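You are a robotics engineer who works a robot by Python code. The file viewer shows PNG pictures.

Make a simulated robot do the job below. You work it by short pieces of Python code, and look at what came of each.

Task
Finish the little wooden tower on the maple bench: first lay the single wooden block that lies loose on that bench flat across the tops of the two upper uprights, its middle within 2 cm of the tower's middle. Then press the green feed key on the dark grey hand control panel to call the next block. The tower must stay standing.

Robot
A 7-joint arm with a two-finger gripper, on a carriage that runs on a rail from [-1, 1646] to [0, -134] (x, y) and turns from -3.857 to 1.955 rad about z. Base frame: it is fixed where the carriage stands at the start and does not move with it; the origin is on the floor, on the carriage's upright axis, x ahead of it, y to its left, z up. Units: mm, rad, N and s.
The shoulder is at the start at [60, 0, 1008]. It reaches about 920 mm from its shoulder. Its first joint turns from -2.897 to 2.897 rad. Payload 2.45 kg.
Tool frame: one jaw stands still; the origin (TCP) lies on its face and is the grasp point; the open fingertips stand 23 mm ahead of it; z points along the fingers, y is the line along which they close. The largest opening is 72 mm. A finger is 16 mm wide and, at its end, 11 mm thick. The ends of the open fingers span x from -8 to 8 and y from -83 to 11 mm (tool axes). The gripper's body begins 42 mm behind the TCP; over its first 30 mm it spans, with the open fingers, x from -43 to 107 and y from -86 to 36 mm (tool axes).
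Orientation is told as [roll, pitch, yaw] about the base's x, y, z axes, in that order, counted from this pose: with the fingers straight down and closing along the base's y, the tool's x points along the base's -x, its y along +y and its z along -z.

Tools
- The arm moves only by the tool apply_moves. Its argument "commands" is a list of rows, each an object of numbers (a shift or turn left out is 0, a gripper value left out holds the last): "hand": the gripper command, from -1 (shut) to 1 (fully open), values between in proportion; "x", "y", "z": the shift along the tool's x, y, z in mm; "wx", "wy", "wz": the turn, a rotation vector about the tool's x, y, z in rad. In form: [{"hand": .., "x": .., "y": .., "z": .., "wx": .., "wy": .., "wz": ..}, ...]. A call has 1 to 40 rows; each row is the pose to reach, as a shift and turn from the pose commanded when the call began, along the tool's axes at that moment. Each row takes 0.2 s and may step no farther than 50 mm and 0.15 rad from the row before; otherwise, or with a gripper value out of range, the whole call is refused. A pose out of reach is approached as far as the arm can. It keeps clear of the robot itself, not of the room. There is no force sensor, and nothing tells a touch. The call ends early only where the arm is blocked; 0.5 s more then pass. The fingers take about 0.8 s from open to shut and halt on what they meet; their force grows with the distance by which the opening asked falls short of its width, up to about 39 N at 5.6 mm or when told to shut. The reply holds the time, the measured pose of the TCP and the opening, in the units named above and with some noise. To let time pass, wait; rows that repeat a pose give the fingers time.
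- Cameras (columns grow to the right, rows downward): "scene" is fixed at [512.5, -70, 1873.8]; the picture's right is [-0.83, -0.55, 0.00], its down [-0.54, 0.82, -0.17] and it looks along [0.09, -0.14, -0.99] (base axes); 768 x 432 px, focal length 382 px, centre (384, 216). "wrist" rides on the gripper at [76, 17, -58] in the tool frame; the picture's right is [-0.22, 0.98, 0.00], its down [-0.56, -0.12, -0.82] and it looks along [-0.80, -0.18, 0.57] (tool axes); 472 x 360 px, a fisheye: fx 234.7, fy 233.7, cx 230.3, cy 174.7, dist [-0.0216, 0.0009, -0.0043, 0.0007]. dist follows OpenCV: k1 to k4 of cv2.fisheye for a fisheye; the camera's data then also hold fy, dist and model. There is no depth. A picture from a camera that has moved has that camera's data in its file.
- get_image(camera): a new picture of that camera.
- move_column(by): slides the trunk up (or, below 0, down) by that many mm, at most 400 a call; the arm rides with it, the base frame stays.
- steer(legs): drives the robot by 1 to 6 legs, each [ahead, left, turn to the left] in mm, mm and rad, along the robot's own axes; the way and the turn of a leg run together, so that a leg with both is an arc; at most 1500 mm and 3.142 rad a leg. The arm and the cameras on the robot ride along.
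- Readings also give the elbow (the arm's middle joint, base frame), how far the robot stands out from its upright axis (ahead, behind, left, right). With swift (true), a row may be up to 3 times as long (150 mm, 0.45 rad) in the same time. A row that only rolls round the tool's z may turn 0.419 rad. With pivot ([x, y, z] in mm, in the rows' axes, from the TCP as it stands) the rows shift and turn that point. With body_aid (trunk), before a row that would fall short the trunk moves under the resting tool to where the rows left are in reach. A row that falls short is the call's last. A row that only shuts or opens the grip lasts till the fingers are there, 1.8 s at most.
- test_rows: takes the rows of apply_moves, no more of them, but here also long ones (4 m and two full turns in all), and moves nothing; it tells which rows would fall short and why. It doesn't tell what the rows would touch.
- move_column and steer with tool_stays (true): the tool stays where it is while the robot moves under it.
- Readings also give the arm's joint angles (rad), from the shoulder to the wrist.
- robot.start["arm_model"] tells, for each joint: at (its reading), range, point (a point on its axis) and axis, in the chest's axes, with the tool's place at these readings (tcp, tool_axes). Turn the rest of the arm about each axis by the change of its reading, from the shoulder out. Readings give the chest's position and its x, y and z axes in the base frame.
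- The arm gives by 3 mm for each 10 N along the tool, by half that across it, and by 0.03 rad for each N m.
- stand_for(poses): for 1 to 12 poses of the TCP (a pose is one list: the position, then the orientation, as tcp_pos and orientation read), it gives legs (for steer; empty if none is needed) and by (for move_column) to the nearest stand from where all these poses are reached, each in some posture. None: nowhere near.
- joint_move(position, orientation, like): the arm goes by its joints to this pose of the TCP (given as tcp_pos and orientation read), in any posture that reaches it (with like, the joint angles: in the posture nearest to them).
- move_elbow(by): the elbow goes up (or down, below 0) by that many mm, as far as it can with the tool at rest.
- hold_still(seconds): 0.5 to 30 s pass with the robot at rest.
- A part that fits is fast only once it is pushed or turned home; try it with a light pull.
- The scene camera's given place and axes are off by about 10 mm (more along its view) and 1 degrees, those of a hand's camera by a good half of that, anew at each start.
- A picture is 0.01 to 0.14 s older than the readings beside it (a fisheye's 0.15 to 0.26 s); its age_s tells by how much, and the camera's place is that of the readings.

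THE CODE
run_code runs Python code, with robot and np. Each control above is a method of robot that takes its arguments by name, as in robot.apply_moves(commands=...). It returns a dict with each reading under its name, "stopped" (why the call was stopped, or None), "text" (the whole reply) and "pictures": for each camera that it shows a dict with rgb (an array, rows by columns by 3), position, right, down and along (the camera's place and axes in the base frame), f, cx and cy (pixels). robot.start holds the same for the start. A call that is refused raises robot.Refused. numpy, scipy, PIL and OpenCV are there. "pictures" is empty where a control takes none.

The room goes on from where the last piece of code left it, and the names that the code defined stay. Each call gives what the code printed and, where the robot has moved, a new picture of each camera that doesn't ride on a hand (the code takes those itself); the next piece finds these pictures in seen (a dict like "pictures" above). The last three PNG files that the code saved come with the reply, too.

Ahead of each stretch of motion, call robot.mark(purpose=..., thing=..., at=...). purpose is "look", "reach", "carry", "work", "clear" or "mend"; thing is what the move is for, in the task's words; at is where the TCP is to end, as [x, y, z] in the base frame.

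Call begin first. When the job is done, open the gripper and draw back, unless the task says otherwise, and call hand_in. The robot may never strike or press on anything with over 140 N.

Request:
begin()

```text
The code runs in /workdir/runs/start0.
time: 0.0
tcp_pos: [257.2, -361.5, 1125.8]
orientation: [-0.001, 0.0, 0.0]
opening: 71.8
joint angles: [1.002, 0.15, -0.077, 1.833, -0.375, 1.368, -1.471]
elbow: [109.6, -82.5, 1401.9]
trunk travel left (down, up): [-491.0, 99.0]
robot x, y, heading: [2.1, 2.4, -0.0]
stands out: [317.0, 228.0, 1856.0, 446.0]
chest position: [0.2, 0.2, 1007.3]
chest axes: [[1.0, 0.0, 0.0], [0.0, 1.0, 0.0], [0.0, 0.0, 1.0]]
at 0 s; pictures: scene
```

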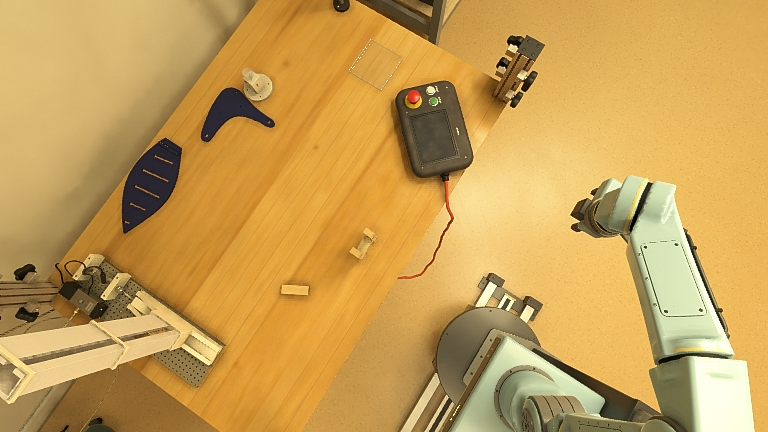

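```python
from PIL import Image
import cv2, json
print({k:v for k,v in robot.start.items() if k not in('pictures',)})
p=robot.start['pictures']
for k,v in p.items(): print(k,{a:b for a,b in v.items() if a!='rgb'})
S=robot.get_image(camera='scene')
print(S.keys())
s=S['pictures']['scene']
W=robot.get_image(camera='wrist')['pictures']['wrist']
print({a:b for a,b in W.items() if a!='rgb'})
def crop(img,x0,y0,x1,y1,k,name):
    im=Image.fromarray(img[y0:y1,x0:x1]).resize(((x1-x0)*k,(y1-y0)*k),Image.BICUBIC); im.save(name)
crop(s['rgb'],260,200,420,320,7,'a.png')
crop(s['rgb'],380,60,500,200,7,'b.png')
Image.fromarray(W['rgb']).resize((944,720),Image.BICUBIC).save('w.png')
```

```text
{'stopped': None, 'text': 'time: 0.0\ntcp_pos: [257.2, -361.5, 1125.8]\norientation: [-0.001, 0.0, 0.0]\nopening: 71.8\njoint angles: [1.002, 0.15, -0.077, 1.833, -0.375, 1.368, -1.471]\nelbow: [109.6, -82.5, 1401.9]\ntrunk travel left (down, up): [-491.0, 99.0]\nrobot x, y, heading: [2.1, 2.4, -0.0]\nstands out: [317.0, 228.0, 1856.0, 446.0]\nchest position: [0.2, 0.2, 1007.3]\nchest axes: [[1.0, 0.0, 0.0], [0.0, 1.0, 0.0], [0.0, 0.0, 1.0]]', 'time': 0.0, 'tcp_pos': [257.2, -361.5, 1125.8], 'orientation': [-0.001, 0.0, 0.0], 'opening': 71.8, 'joint angles': [1.002, 0.15, -0.077, 1.833, -0.375, 1.368, -1.471], 'elbow': [109.6, -82.5, 1401.9], 'trunk travel left (down, up)': [-491.0, 99.0], 'robot x, y, heading': [2.1, 2.4, -0.0], 'stands out': [317.0, 228.0, 1856.0, 446.0], 'chest position': [0.2, 0.2, 1007.3], 'chest axes': [[1.0, 0.0, 0.0], [0.0, 1.0, 0.0], [0.0, 0.0, 1.0]], 'arm_model': {'at': [1.00164, 0.15027, -0.07749, 1.83347, -0.37455, 1.36834, -1.47061], 'range': [[-2.86234, 2.86234], [-1.46608, 2.05949], [-2.56563, 2.56563], [0.03491, 2.56563], [-2.86234, 2.86234], [-2.86234, 2.86234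], [-3.00197, 3.00197]], 'point': [[60.0, 0.0, -168.4], [60.0, 0.0, 0.0], [69.8, -15.3, 120.4], [110.6, -84.6, 395.6], [162.7, -181.9, 389.1], [257.3, -360.3, 300.7], [257.3, -360.3, 230.7]], 'axis': [[0.0, 0.0, -1.0], [0.8423, 0.5389, 0.0], [0.0807, -0.1261, 0.9887], [0.8811, 0.4728, -0.0116], [0.4291, -0.8095, -0.4008], [0.8616, 0.0865, -0.5001], [0.0001, 0.0, -1.0]], 'slides': [False, False, False, False, False, False, False], 'tcp': [257.3, -360.3, 119.1], 'tool_axes': [[-1.0, 0.0002, -0.0001], [0.0002, 1.0, 0.0], [0.0001, 0.0, -1.0]]}}
scene {'position': array([ 512.5,  -70. , 1873.8]), 'right': array([-0.835 , -0.5502,  0.    ]), 'down': array([-0.5422,  0.8229, -0.17  ]), 'along': array([ 0.0935, -0.142 , -0.9854]), 'f': 381.5, 'cx': 384.0, 'cy': 216.0, 'age_s': 0.081}
wrist {'position': array([ 182.1, -343.2, 1185.3]), 'right': array([ 2.185e-01,  9.758e-01, -4.000e-04]), 'down': array([ 0.5594, -0.125 ,  0.8194]), 'along': array([ 0.7996, -0.1792, -0.5733]), 'f': 234.7, 'cx': 230.3, 'cy': 174.7, 'fy': 233.7, 'dist': array([-0.0216,  0.0009, -0.0043,  0.0007]), 'model': 'fisheye', 'age_s': 0.169}
dict_keys(['stopped', 'text', 'taken', 'pictures'])
{'position': array([ 182.1, -343.2, 1185.3]), 'right': array([ 2.185e-01,  9.758e-01, -4.000e-04]), 'down': array([ 0.5594, -0.125 ,  0.8194]), 'along': array([ 0.7996, -0.1792, -0.5733]), 'f': 234.7, 'cx': 230.3, 'cy': 174.7, 'fy': 233.7, 'dist': array([-0.0216,  0.0009, -0.0043,  0.0007]), 'model': 'fisheye', 'age_s': 0.169}
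at 0 s; pictures: a.png, b.png, w.png
```

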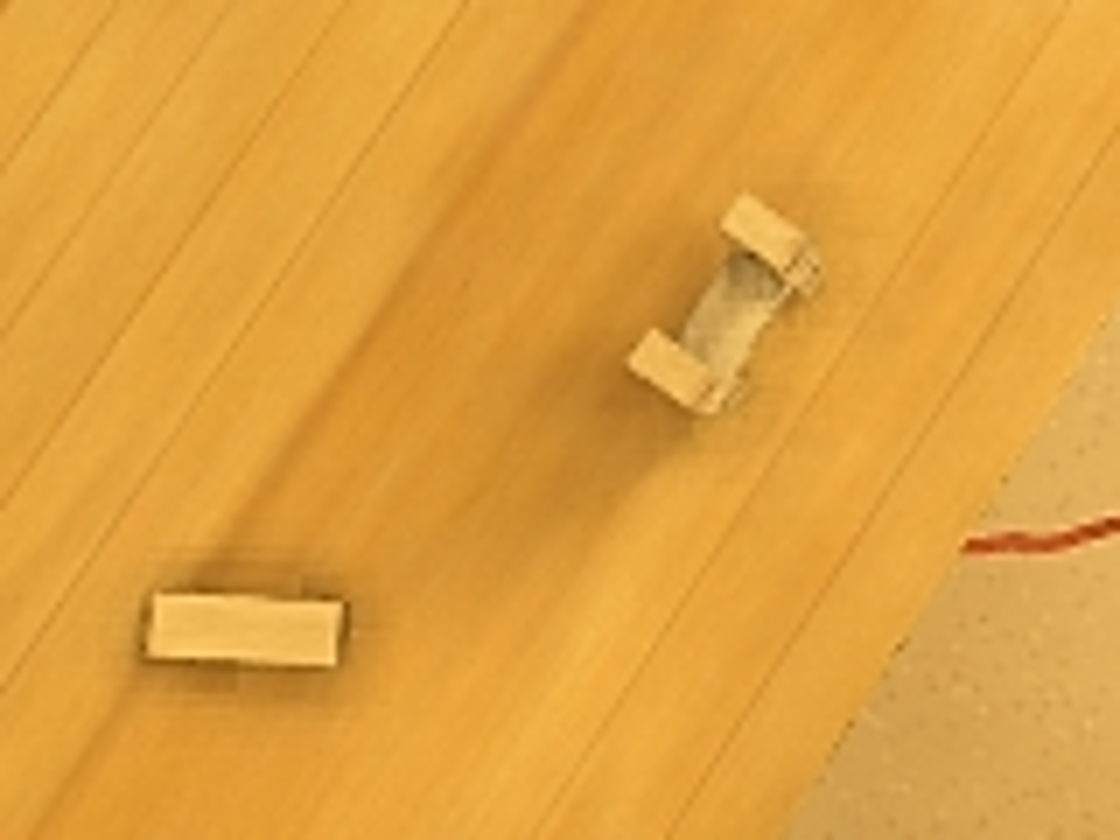

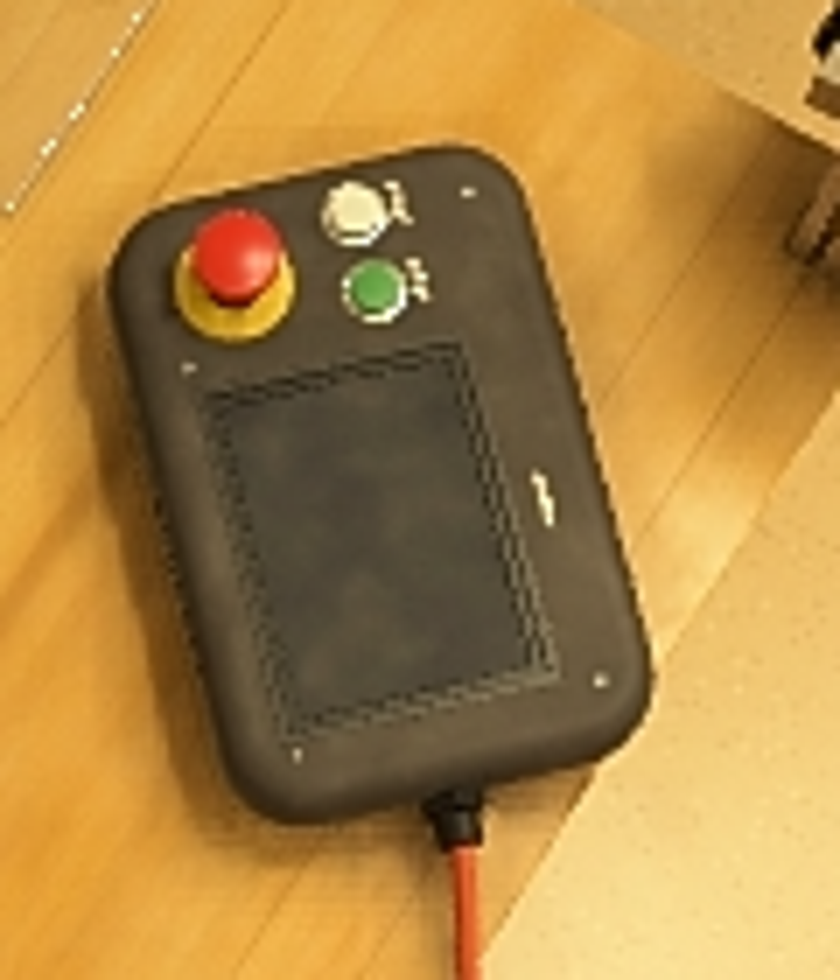

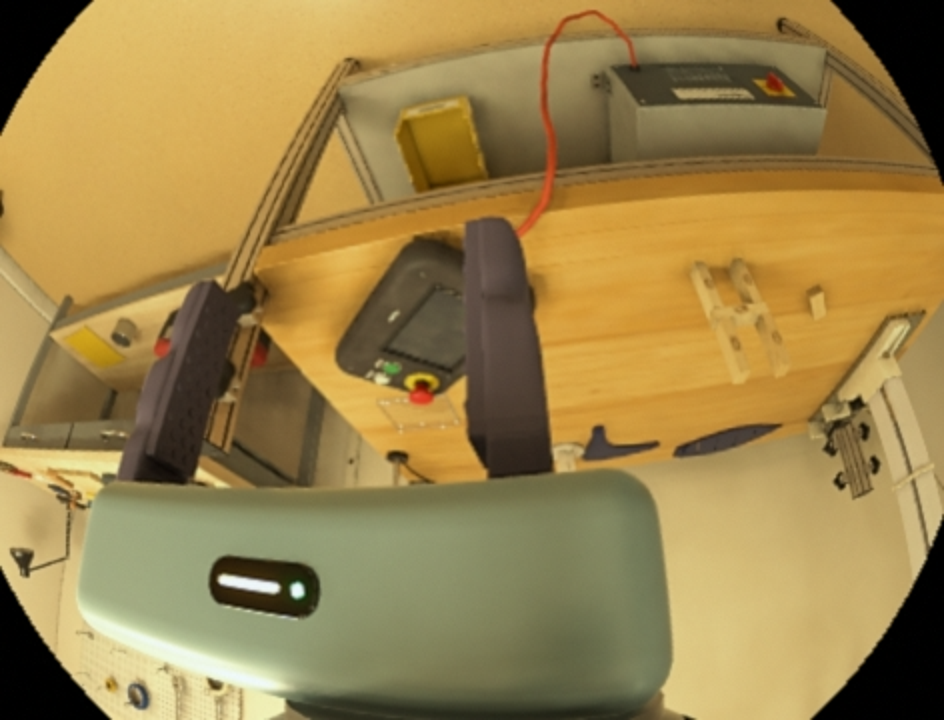

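```python
def avg(cam,n=6):
    ps=[robot.get_image(camera=cam)['pictures'][cam] for _ in range(n)]
    o=dict(ps[-1]); o['rgb']=np.mean([q['rgb'].astype(float) for q in ps],0).round().astype(np.uint8)
    for k in('position','right','down','along'): o[k]=np.mean([q[k] for q in ps],0)
    return o
def Rm(c):
    R=np.array([c['right'],c['down'],c['along']],float)
    u,_,vt=np.linalg.svd(R); return u@vt
def ray(c,u,v):
    if c.get('model')=='fisheye':
        x=(u-c['cx'])/c['f']; y=(v-c['cy'])/c['fy']; td=np.hypot(x,y); k=c['dist']; t=td
        for _ in range(20): t=td/(1+k[0]*t**2+k[1]*t**4+k[2]*t**6+k[3]*t**8)
        d=np.array([np.sin(t)*x/td,np.sin(t)*y/td,np.cos(t)])
    else:
        d=np.array([(u-c['cx'])/c['f'],(v-c['cy'])/c['f'],1.]); d/=np.linalg.norm(d)
    return Rm(c).T@d
def proj(c,P):
    P=np.atleast_2d(np.array(P,float)); q=(P-c['position'])@Rm(c).T
    if c.get('model')=='fisheye':
        r=np.hypot(q[:,0],q[:,1]); t=np.arctan2(r,q[:,2]); k=c['dist']; td=t*(1+k[0]*t**2+k[1]*t**4+k[2]*t**6+k[3]*t**8)
        return np.c_[c['cx']+c['f']*td*q[:,0]/r,c['cy']+c['fy']*td*q[:,1]/r]
    return np.c_[c['cx']+c['f']*q[:,0]/q[:,2],c['cy']+c['f']*q[:,1]/q[:,2]]
def onz(c,u,v,z):
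    d=ray(c,u,v); return c['position']+d*(z-c['position'][2])/d[2]
def tri(obs):
    A=np.zeros((3,3));b=np.zeros(3)
    for c,u,v in obs:
        d=ray(c,u,v);M=np.eye(3)-np.outer(d,d);A+=M;b+=M@c['position']
    P=np.linalg.solve(A,b)
    return P,[float(np.linalg.norm(np.cross(P-c['position'],ray(c,u,v)))) for c,u,v in obs]
def zoom(c,x0,y0,x1,y1,k,name,pts=None,lines=None,con=False):
    img=c['rgb'][y0:y1,x0:x1].astype(float)
    if con:
        lo=np.percentile(img,0.5,axis=(0,1));hi=np.percentile(img,99.8,axis=(0,1)); img=np.clip((img-lo)/(hi-lo),0,1)*255
    im=cv2.resize(img.astype(np.uint8),None,fx=k,fy=k,interpolation=cv2.INTER_CUBIC)
    f=lambda p:(int(round((p[0]-x0+.5)*k-.5)),int(round((p[1]-y0+.5)*k-.5)))
    st=10 if x1-x0<200 else 20
    for x in range((x0//st+1)*st,x1,st):
        X=f((x,0))[0]; cv2.line(im,(X,0),(X,8),(0,0,255),1); cv2.putText(im,str(x),(X-12,20),0,0.38,(0,0,255),1)
    for y in range((y0//st+1)*st,y1,st):
        Y=f((0,y))[1]; cv2.line(im,(0,Y),(8,Y),(0,0,255),1); cv2.putText(im,str(y),(10,Y+4),0,0.38,(0,0,255),1)
    if pts is not None:
        for p in pts: cv2.circle(im,f(p),2,(255,0,0),-1)
    if lines is not None:
        for L in lines:
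            for a,b in zip(L[:-1],L[1:]): cv2.line(im,f(a),f(b),(0,90,255),1,cv2.LINE_AA)
    Image.fromarray(im).save(name)
s0=avg('scene',8); w0=avg('wrist',8)
zoom(w0,335,115,425,205,11,'a.png',con=True)
zoom(s0,335,215,395,275,16,'b.png',con=True)
zoom(w0,155,105,275,225,8,'c.png')
```

```text
at 0 s; pictures: a.png, b.png, c.png
```

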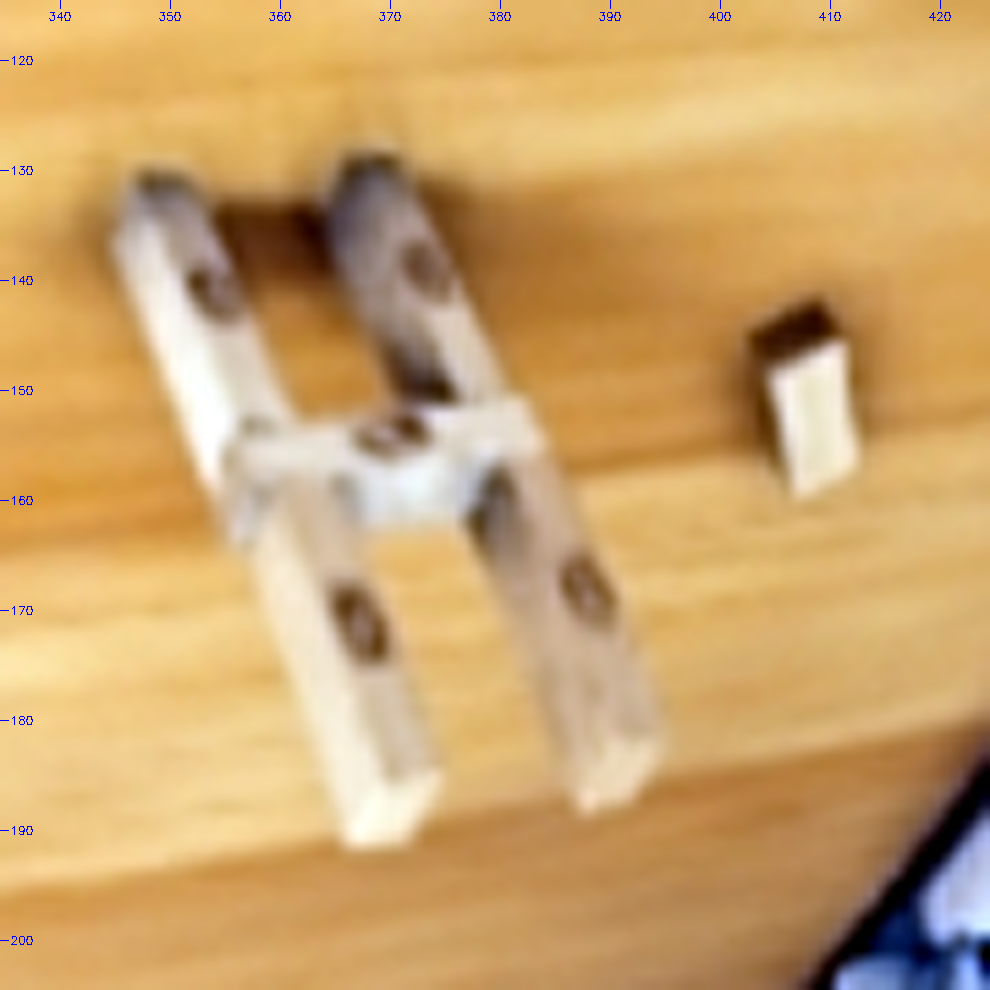

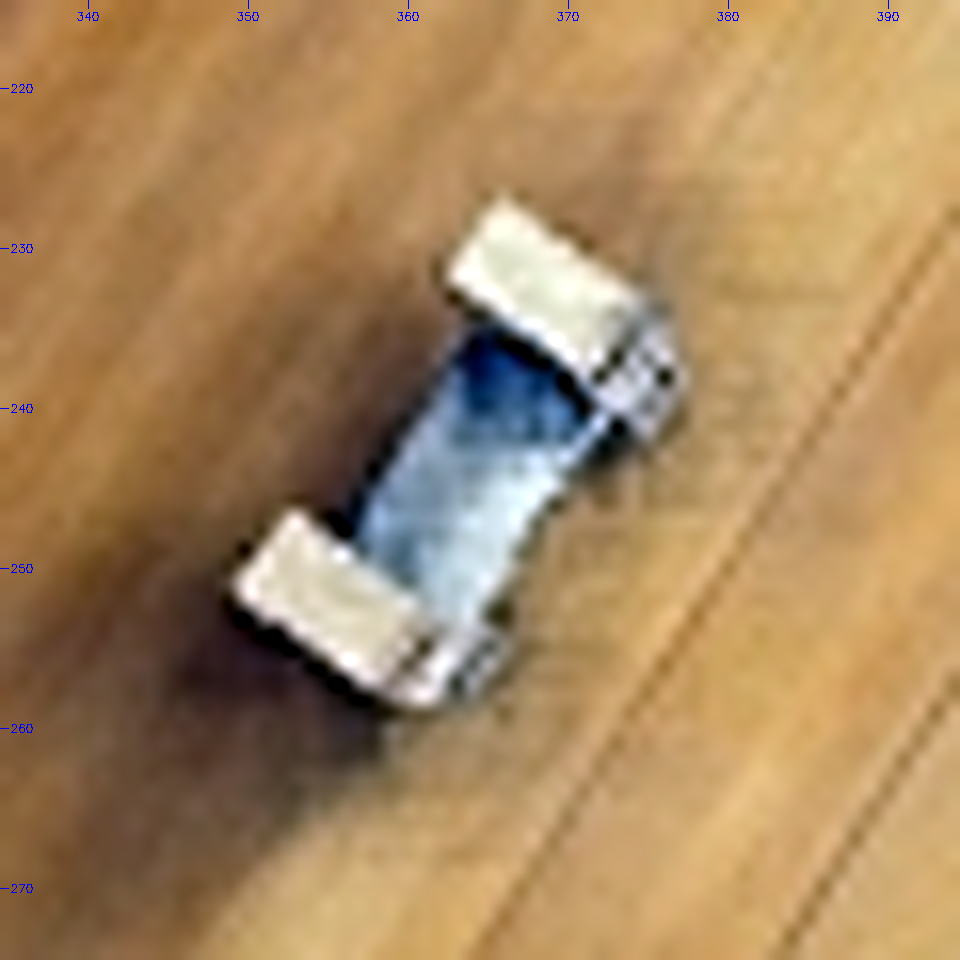

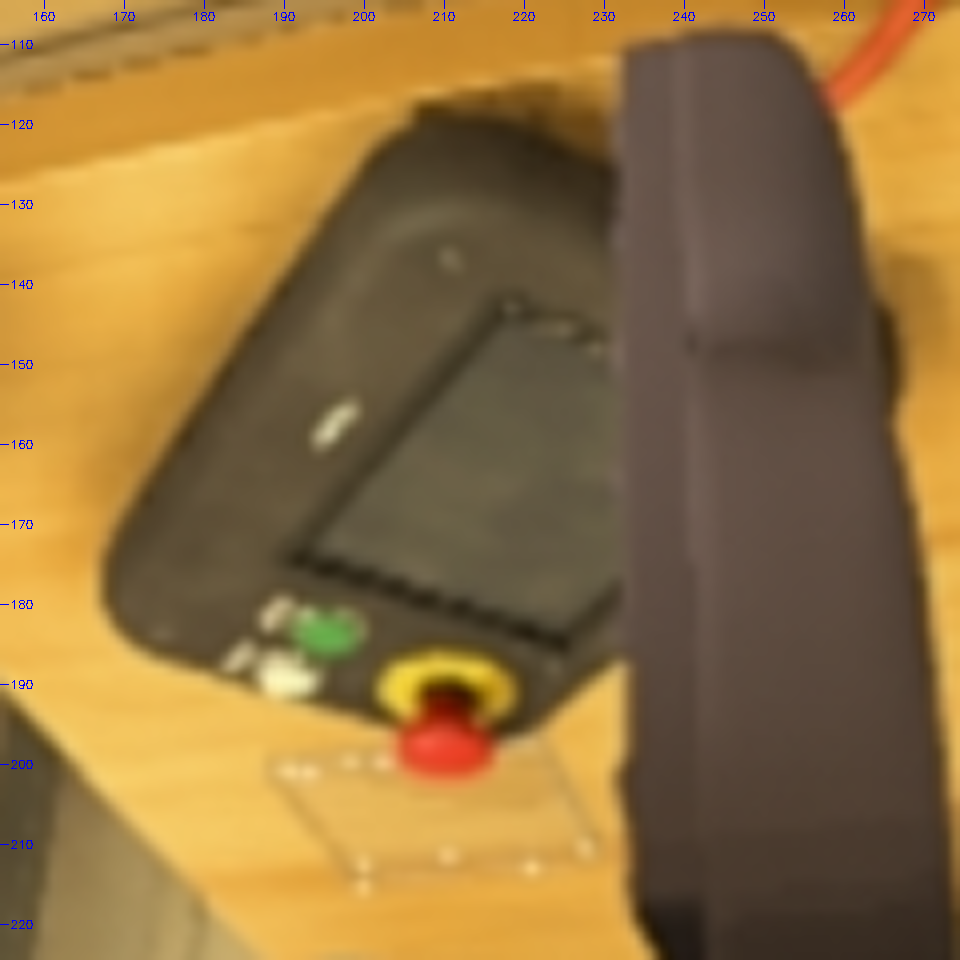

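```python
zoom(s0,270,272,320,306,20,'a.png',con=True)
zoom(s0,400,76,450,116,20,'b.png')
obs={'topA':((368.2,232.8),(370,188.3)),'topB':((355.2,252.2),(390.5,185)),'block':((294.6,289.7),(408.5,152.5)),'green':((433.0,100.7),(195.3,183.8)),'white':((430.2,89.7),(190.3,189.3)),'red':((413.3,96),(210.3,198.5)),'logo':((457.2,130.8),(196.5,157.6)),'screw':((465.4,156.8),(210.7,136.7)),'baseA':((375.5,239),(349.5,130.5))}
for k,(a,b) in obs.items():
    P,e=tri([(s0,*a),(w0,*b)]); print(k,P.round(1),np.round(e,1))
```

```text
topA [ 605.6 -141.9  964.5] [4.6 4.6]
topB [605.9 -87.3 964.3] [3.6 3.6]
block [701.7  84.3 816.5] [3.7 3.7]
green [ 677.2 -562.2  850.2] [12.1 12.1]
white [ 702.3 -586.6  849.6] [12.2 12.2]
red [ 727.  -533.3  871.8] [11.8 11.8]
logo [ 571.3 -521.9  850.6] [12.6 12.6]
screw [ 511.2 -469.3  852.3] [12. 12.]
baseA [ 592.6 -148.   809.8] [8.9 8.9]
at 0 s; pictures: a.png, b.png
```

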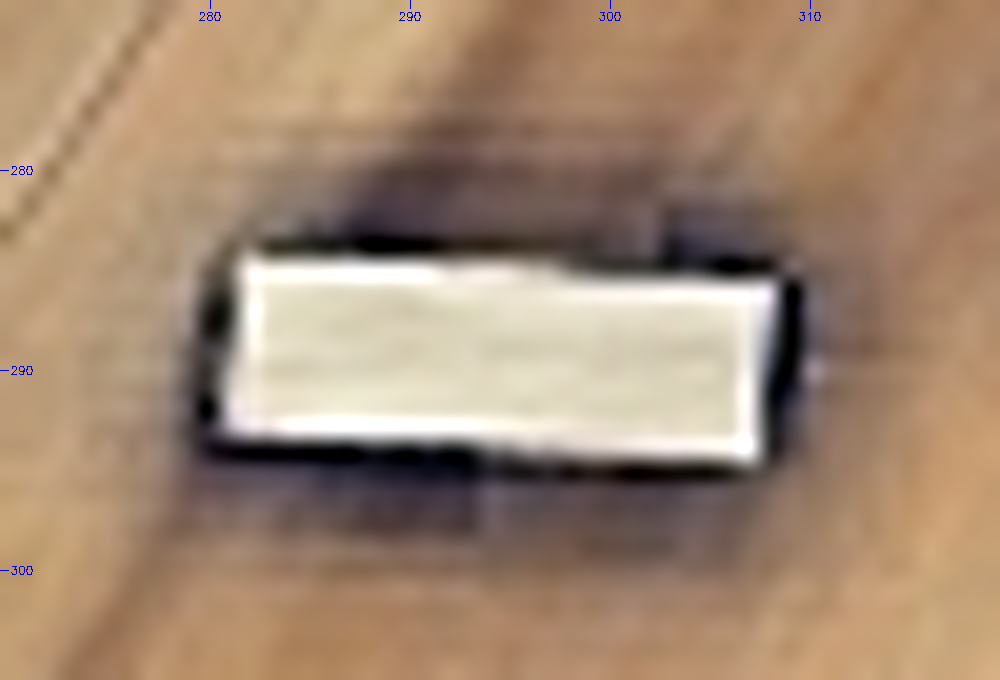

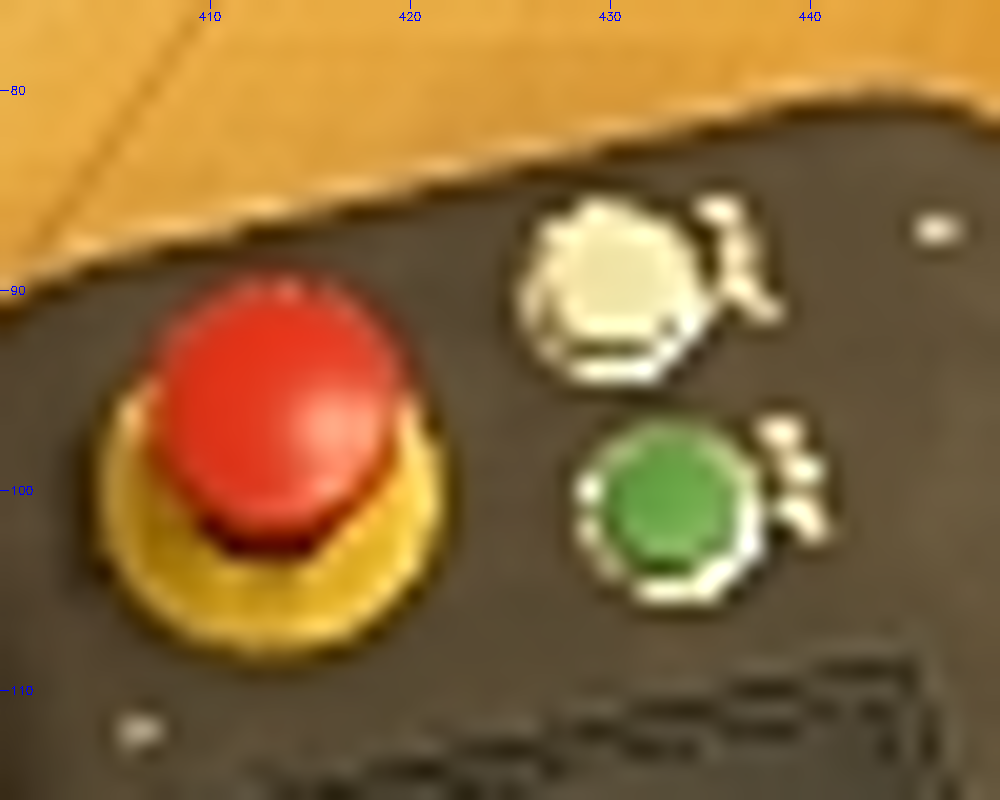

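```python
from scipy.spatial.transform import Rotation as Rot
cs=np.array([onz(s0,u,v,815) for u,v in [(281.5,284.2),(308.4,285.5),(307.6,294.7),(280.6,293.4)]])
print(cs.round(1),cs.mean(0)); d=(cs[0]-cs[1]+cs[3]-cs[2])/2; print(np.linalg.norm(d),np.degrees(np.arctan2(d[1],d[0])),np.linalg.norm(cs[0]-cs[3]))
for nm,pp in {'A':[(365.9,226.7),(374.3,233.2),(371,238.4),(362.3,231.8)],'B':[(353,246.3),(361.3,252.6),(358,257.8),(348.9,251.3)]}.items():
    c=np.array([onz(s0,u,v,965) for u,v in pp]); print(nm,c.round(1),c.mean(0))
print('edge',[onz(s0,u,v,800).round() for u,v in [(397,277),(370,320),(472,157),(505,105),(300,430)]])
R0=np.diag([-1.,1,-1])
def Rof(o): return Rot.from_euler('xyz',o).as_matrix()@R0
def oof(R): return Rot.from_matrix(R@R0.T).as_euler('xyz')
print(robot.stand_for(poses=[[702,84,826,0,0,0.53],[606,-114,991,0,0,1.57]])['text'])
for o in ([0,0,0],[0,0,1.57],[0,0,0.7],[-0.15,-0.2,0.]):
    print(o,robot.stand_for(poses=[[677,-562,868]+list(o)])['text'])
print(robot.stand_for(poses=[[702,84,826,0,0,0.53],[606,-114,991,0,0,1.57],[677,-562,868,0,0,0.7]])['text'])
```

```text
[[742.8  89.4 815. ]
 [679.4  51.8 815. ]
 [667.   73.1 815. ]
 [730.3 110.7 815. ]] [704.87531479  81.27872047 815.        ]
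73.68104059219914 30.673450879864514 24.67937301597597
A [[ 620.7 -155.2  965. ]
 [ 595.1 -153.2  965. ]
 [ 594.8 -138.4  965. ]
 [ 621.1 -140.1  965. ]] [ 607.93284653 -146.71941096  965.        ]
B [[620.1 -99.  965. ]
 [595.2 -97.5 965. ]
 [594.9 -83.  965. ]
 [621.6 -83.8 965. ]] [607.95831506 -90.82347158 965.        ]
edge [array([ 490., -101.,  800.]), array([488.,  37., 800.]), array([ 495., -514.,  800.]), array([ 497., -708.,  800.]), array([486., 368., 800.])]
legs: []
by: 0.0
[0, 0, 0] legs: None
by: None
[0, 0, 1.57] legs: None
by: None
[0, 0, 0.7] legs: None
by: None
[-0.15, -0.2, 0.0] legs: None
by: None
legs: None
by: None
at 0 s; pictures: scene
```

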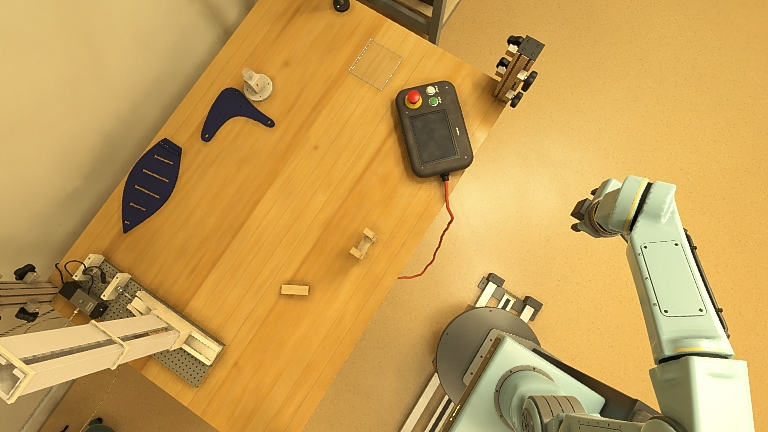

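```python
def leanR(yaw,th,phi):
    ax=np.array([np.sin(phi),-np.cos(phi),0])  # tips swing toward direction phi
    return Rot.from_rotvec(ax*th).as_matrix()@Rof([0,0,yaw])
print(leanR(0,0.3,-0.56)[:,2])
for th in (10,15,20,25,30,40):
  for yaw in (-30,20,60,90):
    R=leanR(np.radians(yaw),np.radians(th),-0.56)
    tip=np.array([680,-562,845.]); P=tip-23*R[:,2]
    r=robot.stand_for(poses=[list(P)+list(oof(R)),list(P+[0,0,40])+list(oof(R))])
    print(th,yaw,r['text'].replace('\n',' '))
```

```text
[ 0.25038101 -0.15697625 -0.95533649]
10 -30 legs: None by: None
10 20 legs: None by: None
10 60 legs: None by: None
10 90 legs: None by: None
15 -30 legs: [[0.1, -130.9, 0.0], [0.0, 0.0, -0.524]] by: 0.0
15 20 legs: [[0.1, -130.9, 0.0], [0.0, 0.0, -0.524]] by: 0.0
15 60 legs: [[0.1, -130.9, 0.0], [0.0, 0.0, -0.524]] by: 0.0
15 90 legs: [[0.1, -130.9, 0.0], [0.0, 0.0, -0.524]] by: 0.0
20 -30 legs: [[0.1, -130.9, 0.0]] by: 0.0
20 20 legs: [[0.1, -130.9, 0.0]] by: 0.0
20 60 legs: [[0.1, -130.9, 0.0]] by: 0.0
20 90 legs: [[0.1, -130.9, 0.0]] by: 0.0
25 -30 legs: [[0.1, -130.9, 0.0]] by: 0.0
25 20 legs: [[0.1, -130.9, 0.0]] by: 0.0
25 60 legs: [[0.1, -130.9, 0.0]] by: 0.0
25 90 legs: [[0.1, -130.9, 0.0]] by: 0.0
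30 -30 legs: [[0.1, -130.9, 0.0]] by: 0.0
30 20 legs: [[0.1, -130.9, 0.0]] by: 0.0
30 60 legs: [[0.1, -130.9, 0.0]] by: 0.0
30 90 legs: [[0.1, -130.9, 0.0]] by: 0.0
40 -30 legs: [[0.1, -130.9, 0.0]] by: 0.0
40 20 legs: [[0.1, -130.9, 0.0]] by: 0.0
40 60 legs: [[0.1, -130.9, 0.0]] by: 0.0
40 90 legs: [[0.1, -130.9, 0.0]] by: 0.0
at 0 s; pictures: scene
```

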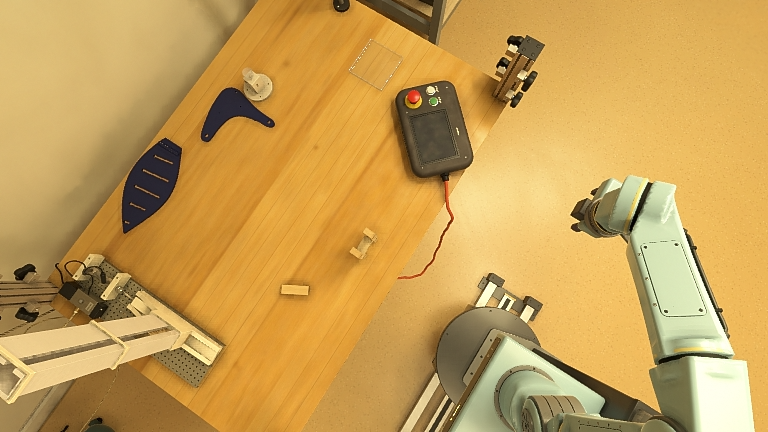

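```python
from scipy.spatial.transform import Slerp
from scipy.interpolate import CubicSpline
cmdP=np.array(robot.start['tcp_pos'],float); cmdR=Rof([0,0,0]); cmdH=1.0
def hand_of(mm): return float(np.clip(mm/36.-1,-1,1))
def torows(poses):
    rows=[]
    for P,R,h in poses:
        t=cmdR.T@(np.array(P)-cmdP); w=Rot.from_matrix(cmdR.T@R).as_rotvec()
        rows.append(dict(hand=float(h),x=float(t[0]),y=float(t[1]),z=float(t[2]),wx=float(w[0]),wy=float(w[1]),wz=float(w[2])))
    return rows
def plan(pts,R1=None,h1=None,n=None,vmax=40,wmax=0.12,rspan=(0,1),hspan=(0,1)):
    pts=np.array([cmdP]+[np.array(p,float) for p in pts]); R1=cmdR if R1 is None else R1; h1=cmdH if h1 is None else h1
    if len(pts)==2: f=lambda s:pts[0]+np.outer(s,pts[1]-pts[0])
    else:
        d=np.r_[0,np.cumsum(np.linalg.norm(np.diff(pts,axis=0),axis=1))]; f=CubicSpline(d/d[-1],pts,bc_type='natural')
    ss=np.linspace(0,1,400); Q=f(ss); L=np.r_[0,np.cumsum(np.linalg.norm(np.diff(Q,axis=0),axis=1))]
    w=Rot.from_matrix(cmdR.T@R1).as_rotvec()
    if n is None: n=int(max(2,np.ceil(1.5*L[-1]/vmax),np.ceil(1.5*np.linalg.norm(w)/wmax/(rspan[1]-rspan[0]))))
    out=[]
    for i in range(1,n+1):
        t=i/n; s=t*t*(3-2*t)
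        P=f(np.array([np.interp(s*L[-1],L,ss) if L[-1]>1e-6 else s]))[0]
        tr=np.clip((t-rspan[0])/(rspan[1]-rspan[0]),0,1); sr=tr*tr*(3-2*tr)
        th=np.clip((t-hspan[0])/(hspan[1]-hspan[0]),0,1)
        out.append((P,cmdR@Rot.from_rotvec(w*sr).as_matrix(),cmdH+(h1-cmdH)*th))
    return out
def go(poses,**kw):
    global cmdP,cmdR,cmdH,last
    r=robot.apply_moves(commands=torows(poses),**kw); last=r
    cmdP,cmdR,cmdH=np.array(poses[-1][0],float),poses[-1][1],poses[-1][2]
    print('stopped',r['stopped'],'| cmd',cmdP.round(1),oof(cmdR).round(3),'| got',r['tcp_pos'],r['orientation'],'open',r['opening'],'elbow',r['elbow'],'q',r['joint angles'],'t',r['time'])
    if r['stopped']: print(r['text'])
    return r
def test(poses): 
    print(robot.test_rows(commands=torows(poses))['text'])
yawB=np.radians(30.7)
pl=plan([[480,-90,1085]],Rof([0,0,0.3]),vmax=46)
full=pl+[([650,80,1020],Rof([0,0,yawB]),1),([696,93,900],Rof([0,0,yawB]),1),([696,93,826],Rof([0,0,yawB]),1),([696,93,1000],Rof([0,0,yawB]),1),([594,-114,1030],Rof([0,0,1.571]),1),([594,-114,991],Rof([0,0,1.571]),1)]
test(full)
```

```text
every row is in reach
at 0 s; pictures: scene
```

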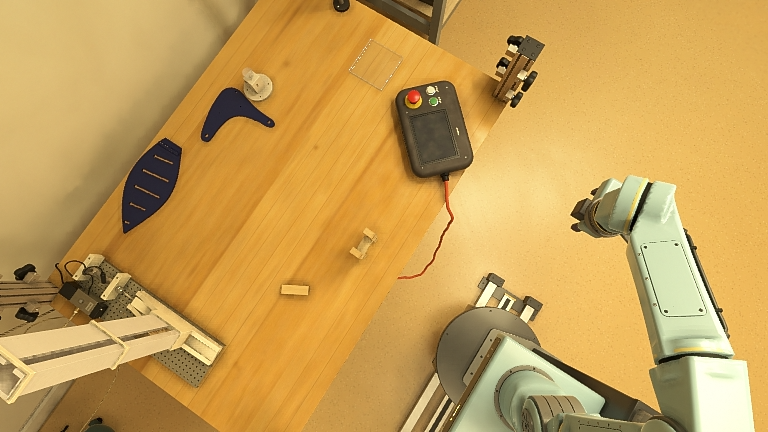

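```python
robot.mark(purpose='reach',thing='loose wooden block',at=[696,93,826])
r=go(pl)
w1=avg('wrist',8); r1=r
Image.fromarray(w1['rgb']).resize((944,720),Image.BICUBIC).save('w.png')
print(proj(w1,[[606,-142,965],[606,-87,965],[606,-142,800],[702,84,815]]))
```

```text
stopped None | cmd [ 480.  -90. 1085.] [0.  0.  0.3] | got [479.9, -89.8, 1086.6] [-0.004, 0.003, 0.297] open 71.8 elbow [182.8, -45.2, 1393.1] q [0.426, 0.234, 0.264, 1.859, -0.419, 1.246, -0.775] t 2.9
[[175.69661994 146.847195  ]
 [222.90775374 148.83796728]
 [192.31233025  74.52182535]
 [307.65136119 130.0901225 ]]
at 3 s; pictures: scene, w.png
```

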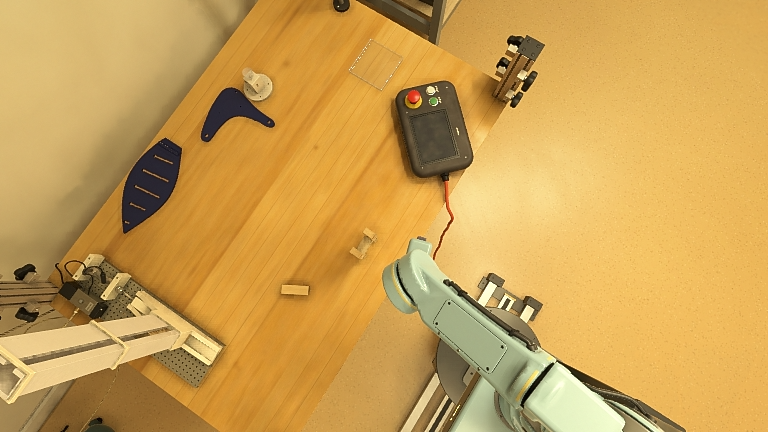

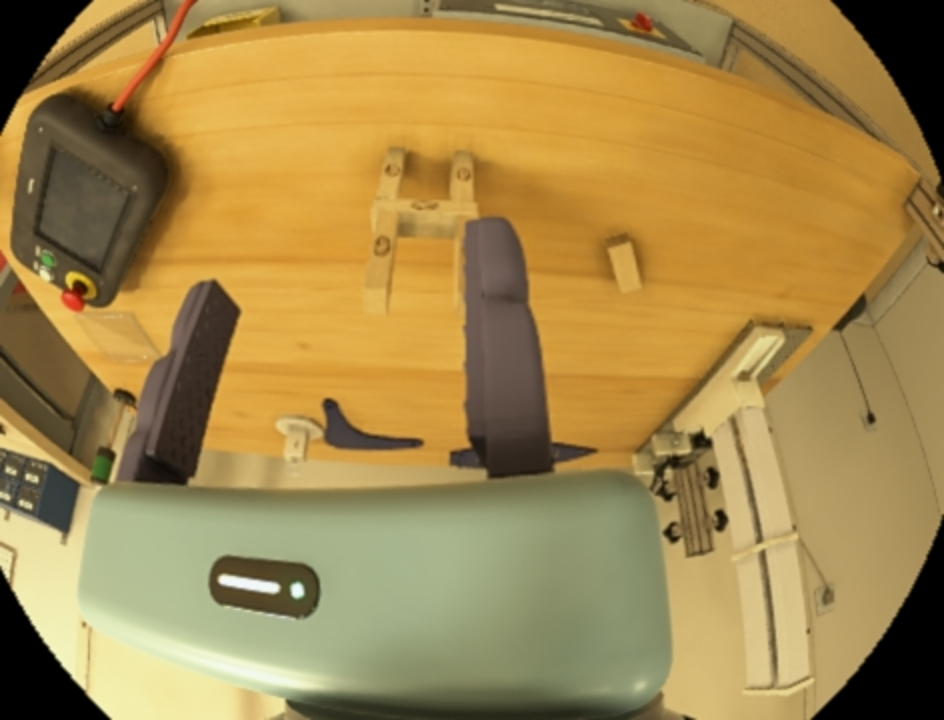

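```python
zoom(w1,170,65,260,165,10,'a.png',con=False)
zoom(w1,290,108,335,153,20,'b.png',con=True)
zoom(w1,0,40,90,165,8,'c.png')
```

```text
at 3 s; pictures: a.png, b.png, c.png
```

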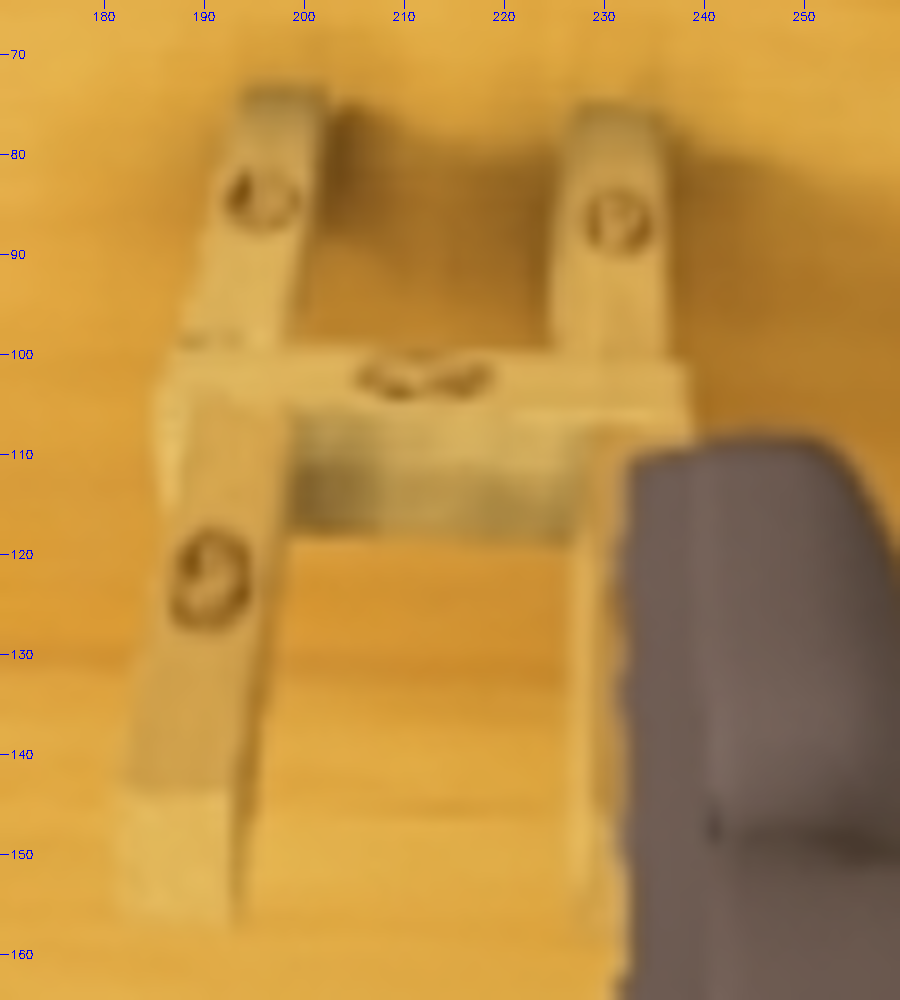

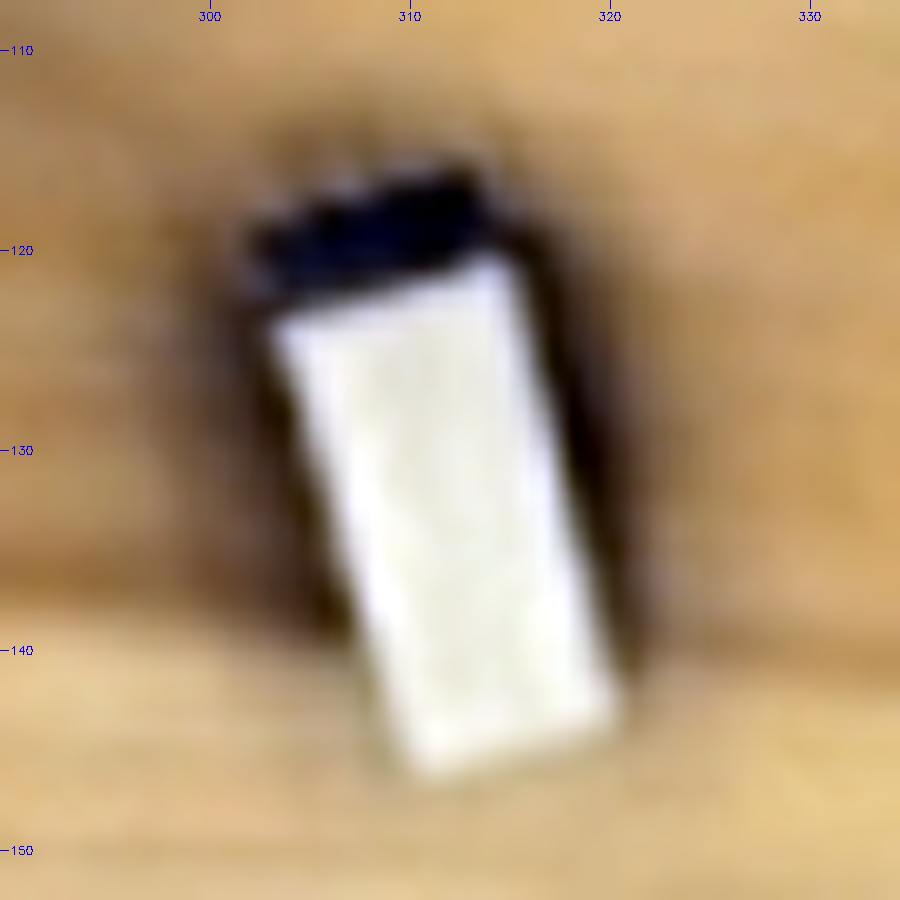

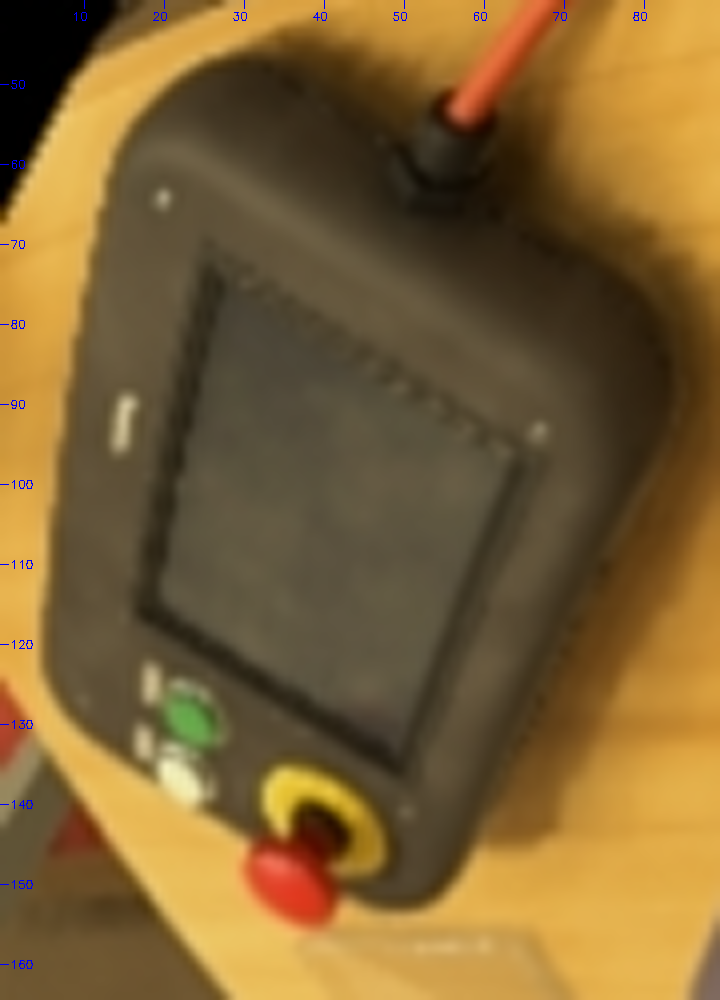

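```python
from scipy.optimize import least_squares
views={'s':s0,'w0':w0,'w1':w1}
toolR={'w0':Rof(robot.start['orientation']),'w1':Rof(r1['orientation'])}
O={'topA':{'s':(368.3,232.6),'w0':(370,188.3),'w1':(187.3,150.5)},
'topB':{'s':(355.3,252.0),'w0':(390.5,185)},
'sLA':{'w0':(354.2,141.2),'w1':(195.9,84.7)},'sLB':{'w0':(373.3,139),'w1':(231.4,86.7)},'sBeam':{'w0':(370.2,154.1),'w1':(212.1,102.4)},'sUA':{'w0':(367.2,171.3),'w1':(190.6,122.7)},
'c0':{'s':(281.4,284.2),'w0':(407,160),'w1':(310.4,146.8)},'c1':{'s':(308.5,285.5),'w0':(404.3,148),'w1':(303,123.5)},'c2':{'s':(307.7,294.7),'w0':(411.4,145.3),'w1':(315,120.2)},'c3':{'s':(280.5,293.4),'w0':(412.8,157),'w1':(320.8,143.6)},
'green':{'s':(433,100.7),'w0':(195.3,183.8),'w1':(23.3,129.6)},'white':{'s':(430.2,89.5),'w0':(190.3,189.3),'w1':(22,137.3)},'red':{'s':(413.3,95.7),'w0':(210.3,198.3),'w1':(35.8,150.3)},
'logo':{'s':(457.2,130.8),'w0':(196.5,157.6),'w1':(15.1,92.4)},'scr1':{'s':(465.4,156.8),'w0':(210.7,136.7),'w1':(19.9,64.3)},'scr2':{'s':(422.1,167.3),'w1':(66.9,93.3)},'scr3':{'s':(406.5,112),'w0':(223.7,188),'w1':(50.3,140.9)},'scr4':{'s':(446.3,87),'w0':(174.8,183.7),'w1':(10,127)}}
def adj(c,dp,dr):
    o=dict(c); Q=Rot.from_rotvec(dr).as_matrix(); o['position']=np.array(c['position'])+dp
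    for k in('right','down','along'): o[k]=Q@np.array(c[k])
    return o
def cams(x):
    out={'s':adj(views['s'],x[0:3],x[3:6])}
    for i,k in enumerate(toolR):
        T=toolR[k]; e=x[12+6*i:18+6*i]
        out[k]=adj(views[k],T@x[6:9]+e[:3],T@x[9:12]+e[3:])
    return out
def BA(extra=None,verbose=True):
    global C,PT,X
    names=list(O); nc=12+6*len(toolR)
    P0=np.array([tri([(views[v],*uv) for v,uv in O[n].items()])[0] for n in names])
    sig=np.r_[[8,8,12],[.012]*3,[3.5]*3,[.007]*3,([.5]*3+[.002]*3)*len(toolR)]
    def res(x):
        c=cams(x); P=dict(zip(names,x[nc:].reshape(-1,3))); r=[x[:nc]/sig]
        for n in names:
            for v,uv in O[n].items(): r.append((proj(c[v],P[n])[0]-uv)/0.45)
        r.append(np.array([P[k][2]-P['c0'][2] for k in('c1','c2','c3')]+[P['topA'][2]-P['topB'][2]])/0.3)
        if extra: r.append(extra(x,c,P))
        return np.concatenate(r)
    x0=np.r_[np.zeros(nc),P0.ravel()]
    f=least_squares(res,x0,x_scale=np.r_[sig,np.ones(P0.size)],loss='soft_l1',f_scale=2)
    X=f.x; C=cams(X); PT=dict(zip(names,X[nc:].reshape(-1,3))); sd=np.sqrt(np.diag(np.linalg.inv(f.jac.T@f.jac)))
    print('cost',f.cost,'scene',X[:3].round(1),np.degrees(X[3:6]).round(2),'wrist',X[6:9].round(1),sd[6:9].round(1),np.degrees(X[9:12]).round(2))
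    if verbose:
        for i,n in enumerate(names): print(n,PT[n].round(1),sd[nc+3*i:nc+3*i+3].round(1),{v:(proj(C[v],PT[n])[0]-uv).round(1).tolist() for v,uv in O[n].items()})
BA()
B=np.array([PT[k] for k in('c0','c1','c2','c3')]); d=(B[0]-B[1]+B[3]-B[2])/2
print(B.mean(0),np.linalg.norm(d),np.degrees(np.arctan2(d[1],d[0])),np.linalg.norm(B[0]-B[3]+B[1]-B[2])/2)
T=toolR['w1']; tp=np.array(r1['tcp_pos'])
fp=[tp+T@np.array(p) for p in [(8,0,23),(-8,0,23),(8,11,23),(8,-72,23),(-8,-72,23),(8,-83,23),(8,0,0),(8,-72,0),(-8,-72,0),(8,0,-20),(8,-72,-20),(-8,-72,-20)]]
zoom(w1,50,90,290,250,4,'a.png',pts=proj(C['w1'],fp))
```

```text
cost 6.896661900789371 scene [ 5.6 -1.9 -2.3] [ 1.3  -0.31 -0.21] wrist [ 0.8  0.9 -0.2] [3.2 3.3 3.4] [-0.05 -0.27 -0.03]
topA [ 618.9 -128.7  959.2] [4.6 3.8 4. ] {'s': [-0.0, -0.2], 'w0': [0.2, -0.0], 'w1': [-0.0, -0.1]}
topB [619.2 -73.1 959.2] [4.6 3.9 4. ] {'s': [-0.0, -0.3], 'w0': [0.3, -0.1]}
sLA [ 605.8 -130.8  833.2] [4.9 4.  4.6] {'w0': [0.0, -0.0], 'w1': [-0.0, 0.0]}
sLB [607.2 -75.3 832. ] [5.  3.9 4.9] {'w0': [-0.1, 0.1], 'w1': [0.0, -0.1]}
sBeam [ 606.6 -102.9  877.2] [4.8 3.9 4.6] {'w0': [-0.1, 0.1], 'w1': [0.0, -0.1]}
sUA [ 606.  -128.1  922.9] [4.7 3.8 4.3] {'w0': [-0.0, 0.0], 'w1': [0.0, -0.0]}
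c0 [757.  112.7 809.5] [6.4 4.8 5.5] {'s': [-0.2, 0.1], 'w0': [-0.2, 0.1], 'w1': [-0.1, -0.2]}
c1 [691.8  73.8 809.4] [5.8 4.5 5.5] {'s': [0.2, -0.0], 'w0': [0.1, 0.3], 'w1': [0.0, 0.0]}
c2 [679.6  95.9 809.5] [5.7 4.6 5.5] {'s': [-0.0, 0.1], 'w0': [-0.3, -0.2], 'w1': [0.0, 0.1]}
c3 [744.3 133.8 809.5] [6.3 4.9 5.5] {'s': [0.0, 0.1], 'w0': [0.1, 0.0], 'w1': [-0.1, 0.0]}
green [ 685.1 -552.1  844.3] [5.7 5.1 4.9] {'s': [0.1, -0.1], 'w0': [0.1, 0.0], 'w1': [0.1, -0.0]}
white [ 709.9 -576.4  844.8] [5.9 5.3 5. ] {'s': [0.1, -0.1], 'w0': [0.0, 0.2], 'w1': [0.1, -0.1]}
red [ 736.  -524.2  865.5] [5.8 5.1 4.9] {'s': [-0.0, 0.1], 'w0': [-0.2, 0.0], 'w1': [0.1, 0.1]}
logo [ 580.7 -512.8  840.9] [5.2 4.8 4.6] {'s': [-0.2, 0.2], 'w0': [-0.2, -0.1], 'w1': [-0.1, 0.1]}
scr1 [ 521.7 -460.6  839.9] [4.8 4.5 4.3] {'s': [-0.2, 0.2], 'w0': [-0.2, 0.0], 'w1': [-0.0, 0.0]}
scr2 [ 606.9 -370.8  838.3] [5.  4.6 4.7] {'s': [0.1, -0.0], 'w1': [0.0, 0.0]}
scr3 [ 731.3 -483.9  840.2] [5.8 5.  4.9] {'s': [0.0, -0.0], 'w0': [-0.0, 0.3], 'w1': [0.1, -0.2]}
scr4 [ 676.4 -610.3  840. ] [5.8 5.4 5.1] {'s': [-0.0, -0.2], 'w0': [0.3, -0.5], 'w1': [-0.3, 0.2]}
[718.17482143 104.05747786 809.45398849] 75.46355701727377 30.597395697406444 24.962022775939676
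at 3 s; pictures: a.png
```

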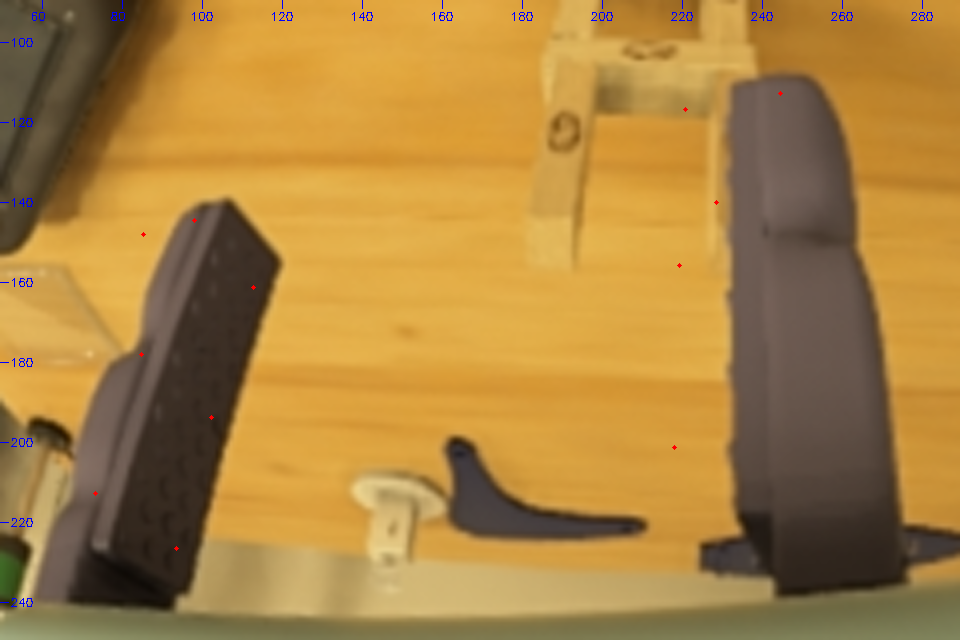

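```python
zoom(w1,65,130,135,245,8,'a.png',con=True)
zoom(w1,215,100,285,245,7,'b.png',con=True)
tp1=np.array(r1['tcp_pos']); T1=toolR['w1']
print('cam in tool',T1.T@(w1['position']-tp1), toolR['w0'].T@(w0['position']-np.array(robot.start['tcp_pos'])))
print(Rm(w1)@T1, Rm(w0)@toolR['w0'])
```

```text
cam in tool [ 74.80301462  18.00826406 -57.74834568] [ 75.1         18.24049086 -59.51827025]
[[-0.2168765   0.97619271 -0.00351808]
 [-0.56012947 -0.12739149 -0.8185514 ]
 [-0.79951208 -0.17555398  0.57442252]] [[-2.18497116e-01  9.75837392e-01 -6.28601260e-04]
 [-5.59442836e-01 -1.25791080e-01 -8.19268160e-01]
 [-7.99551577e-01 -1.78656064e-01  5.73410226e-01]]
at 3 s; pictures: a.png, b.png
```

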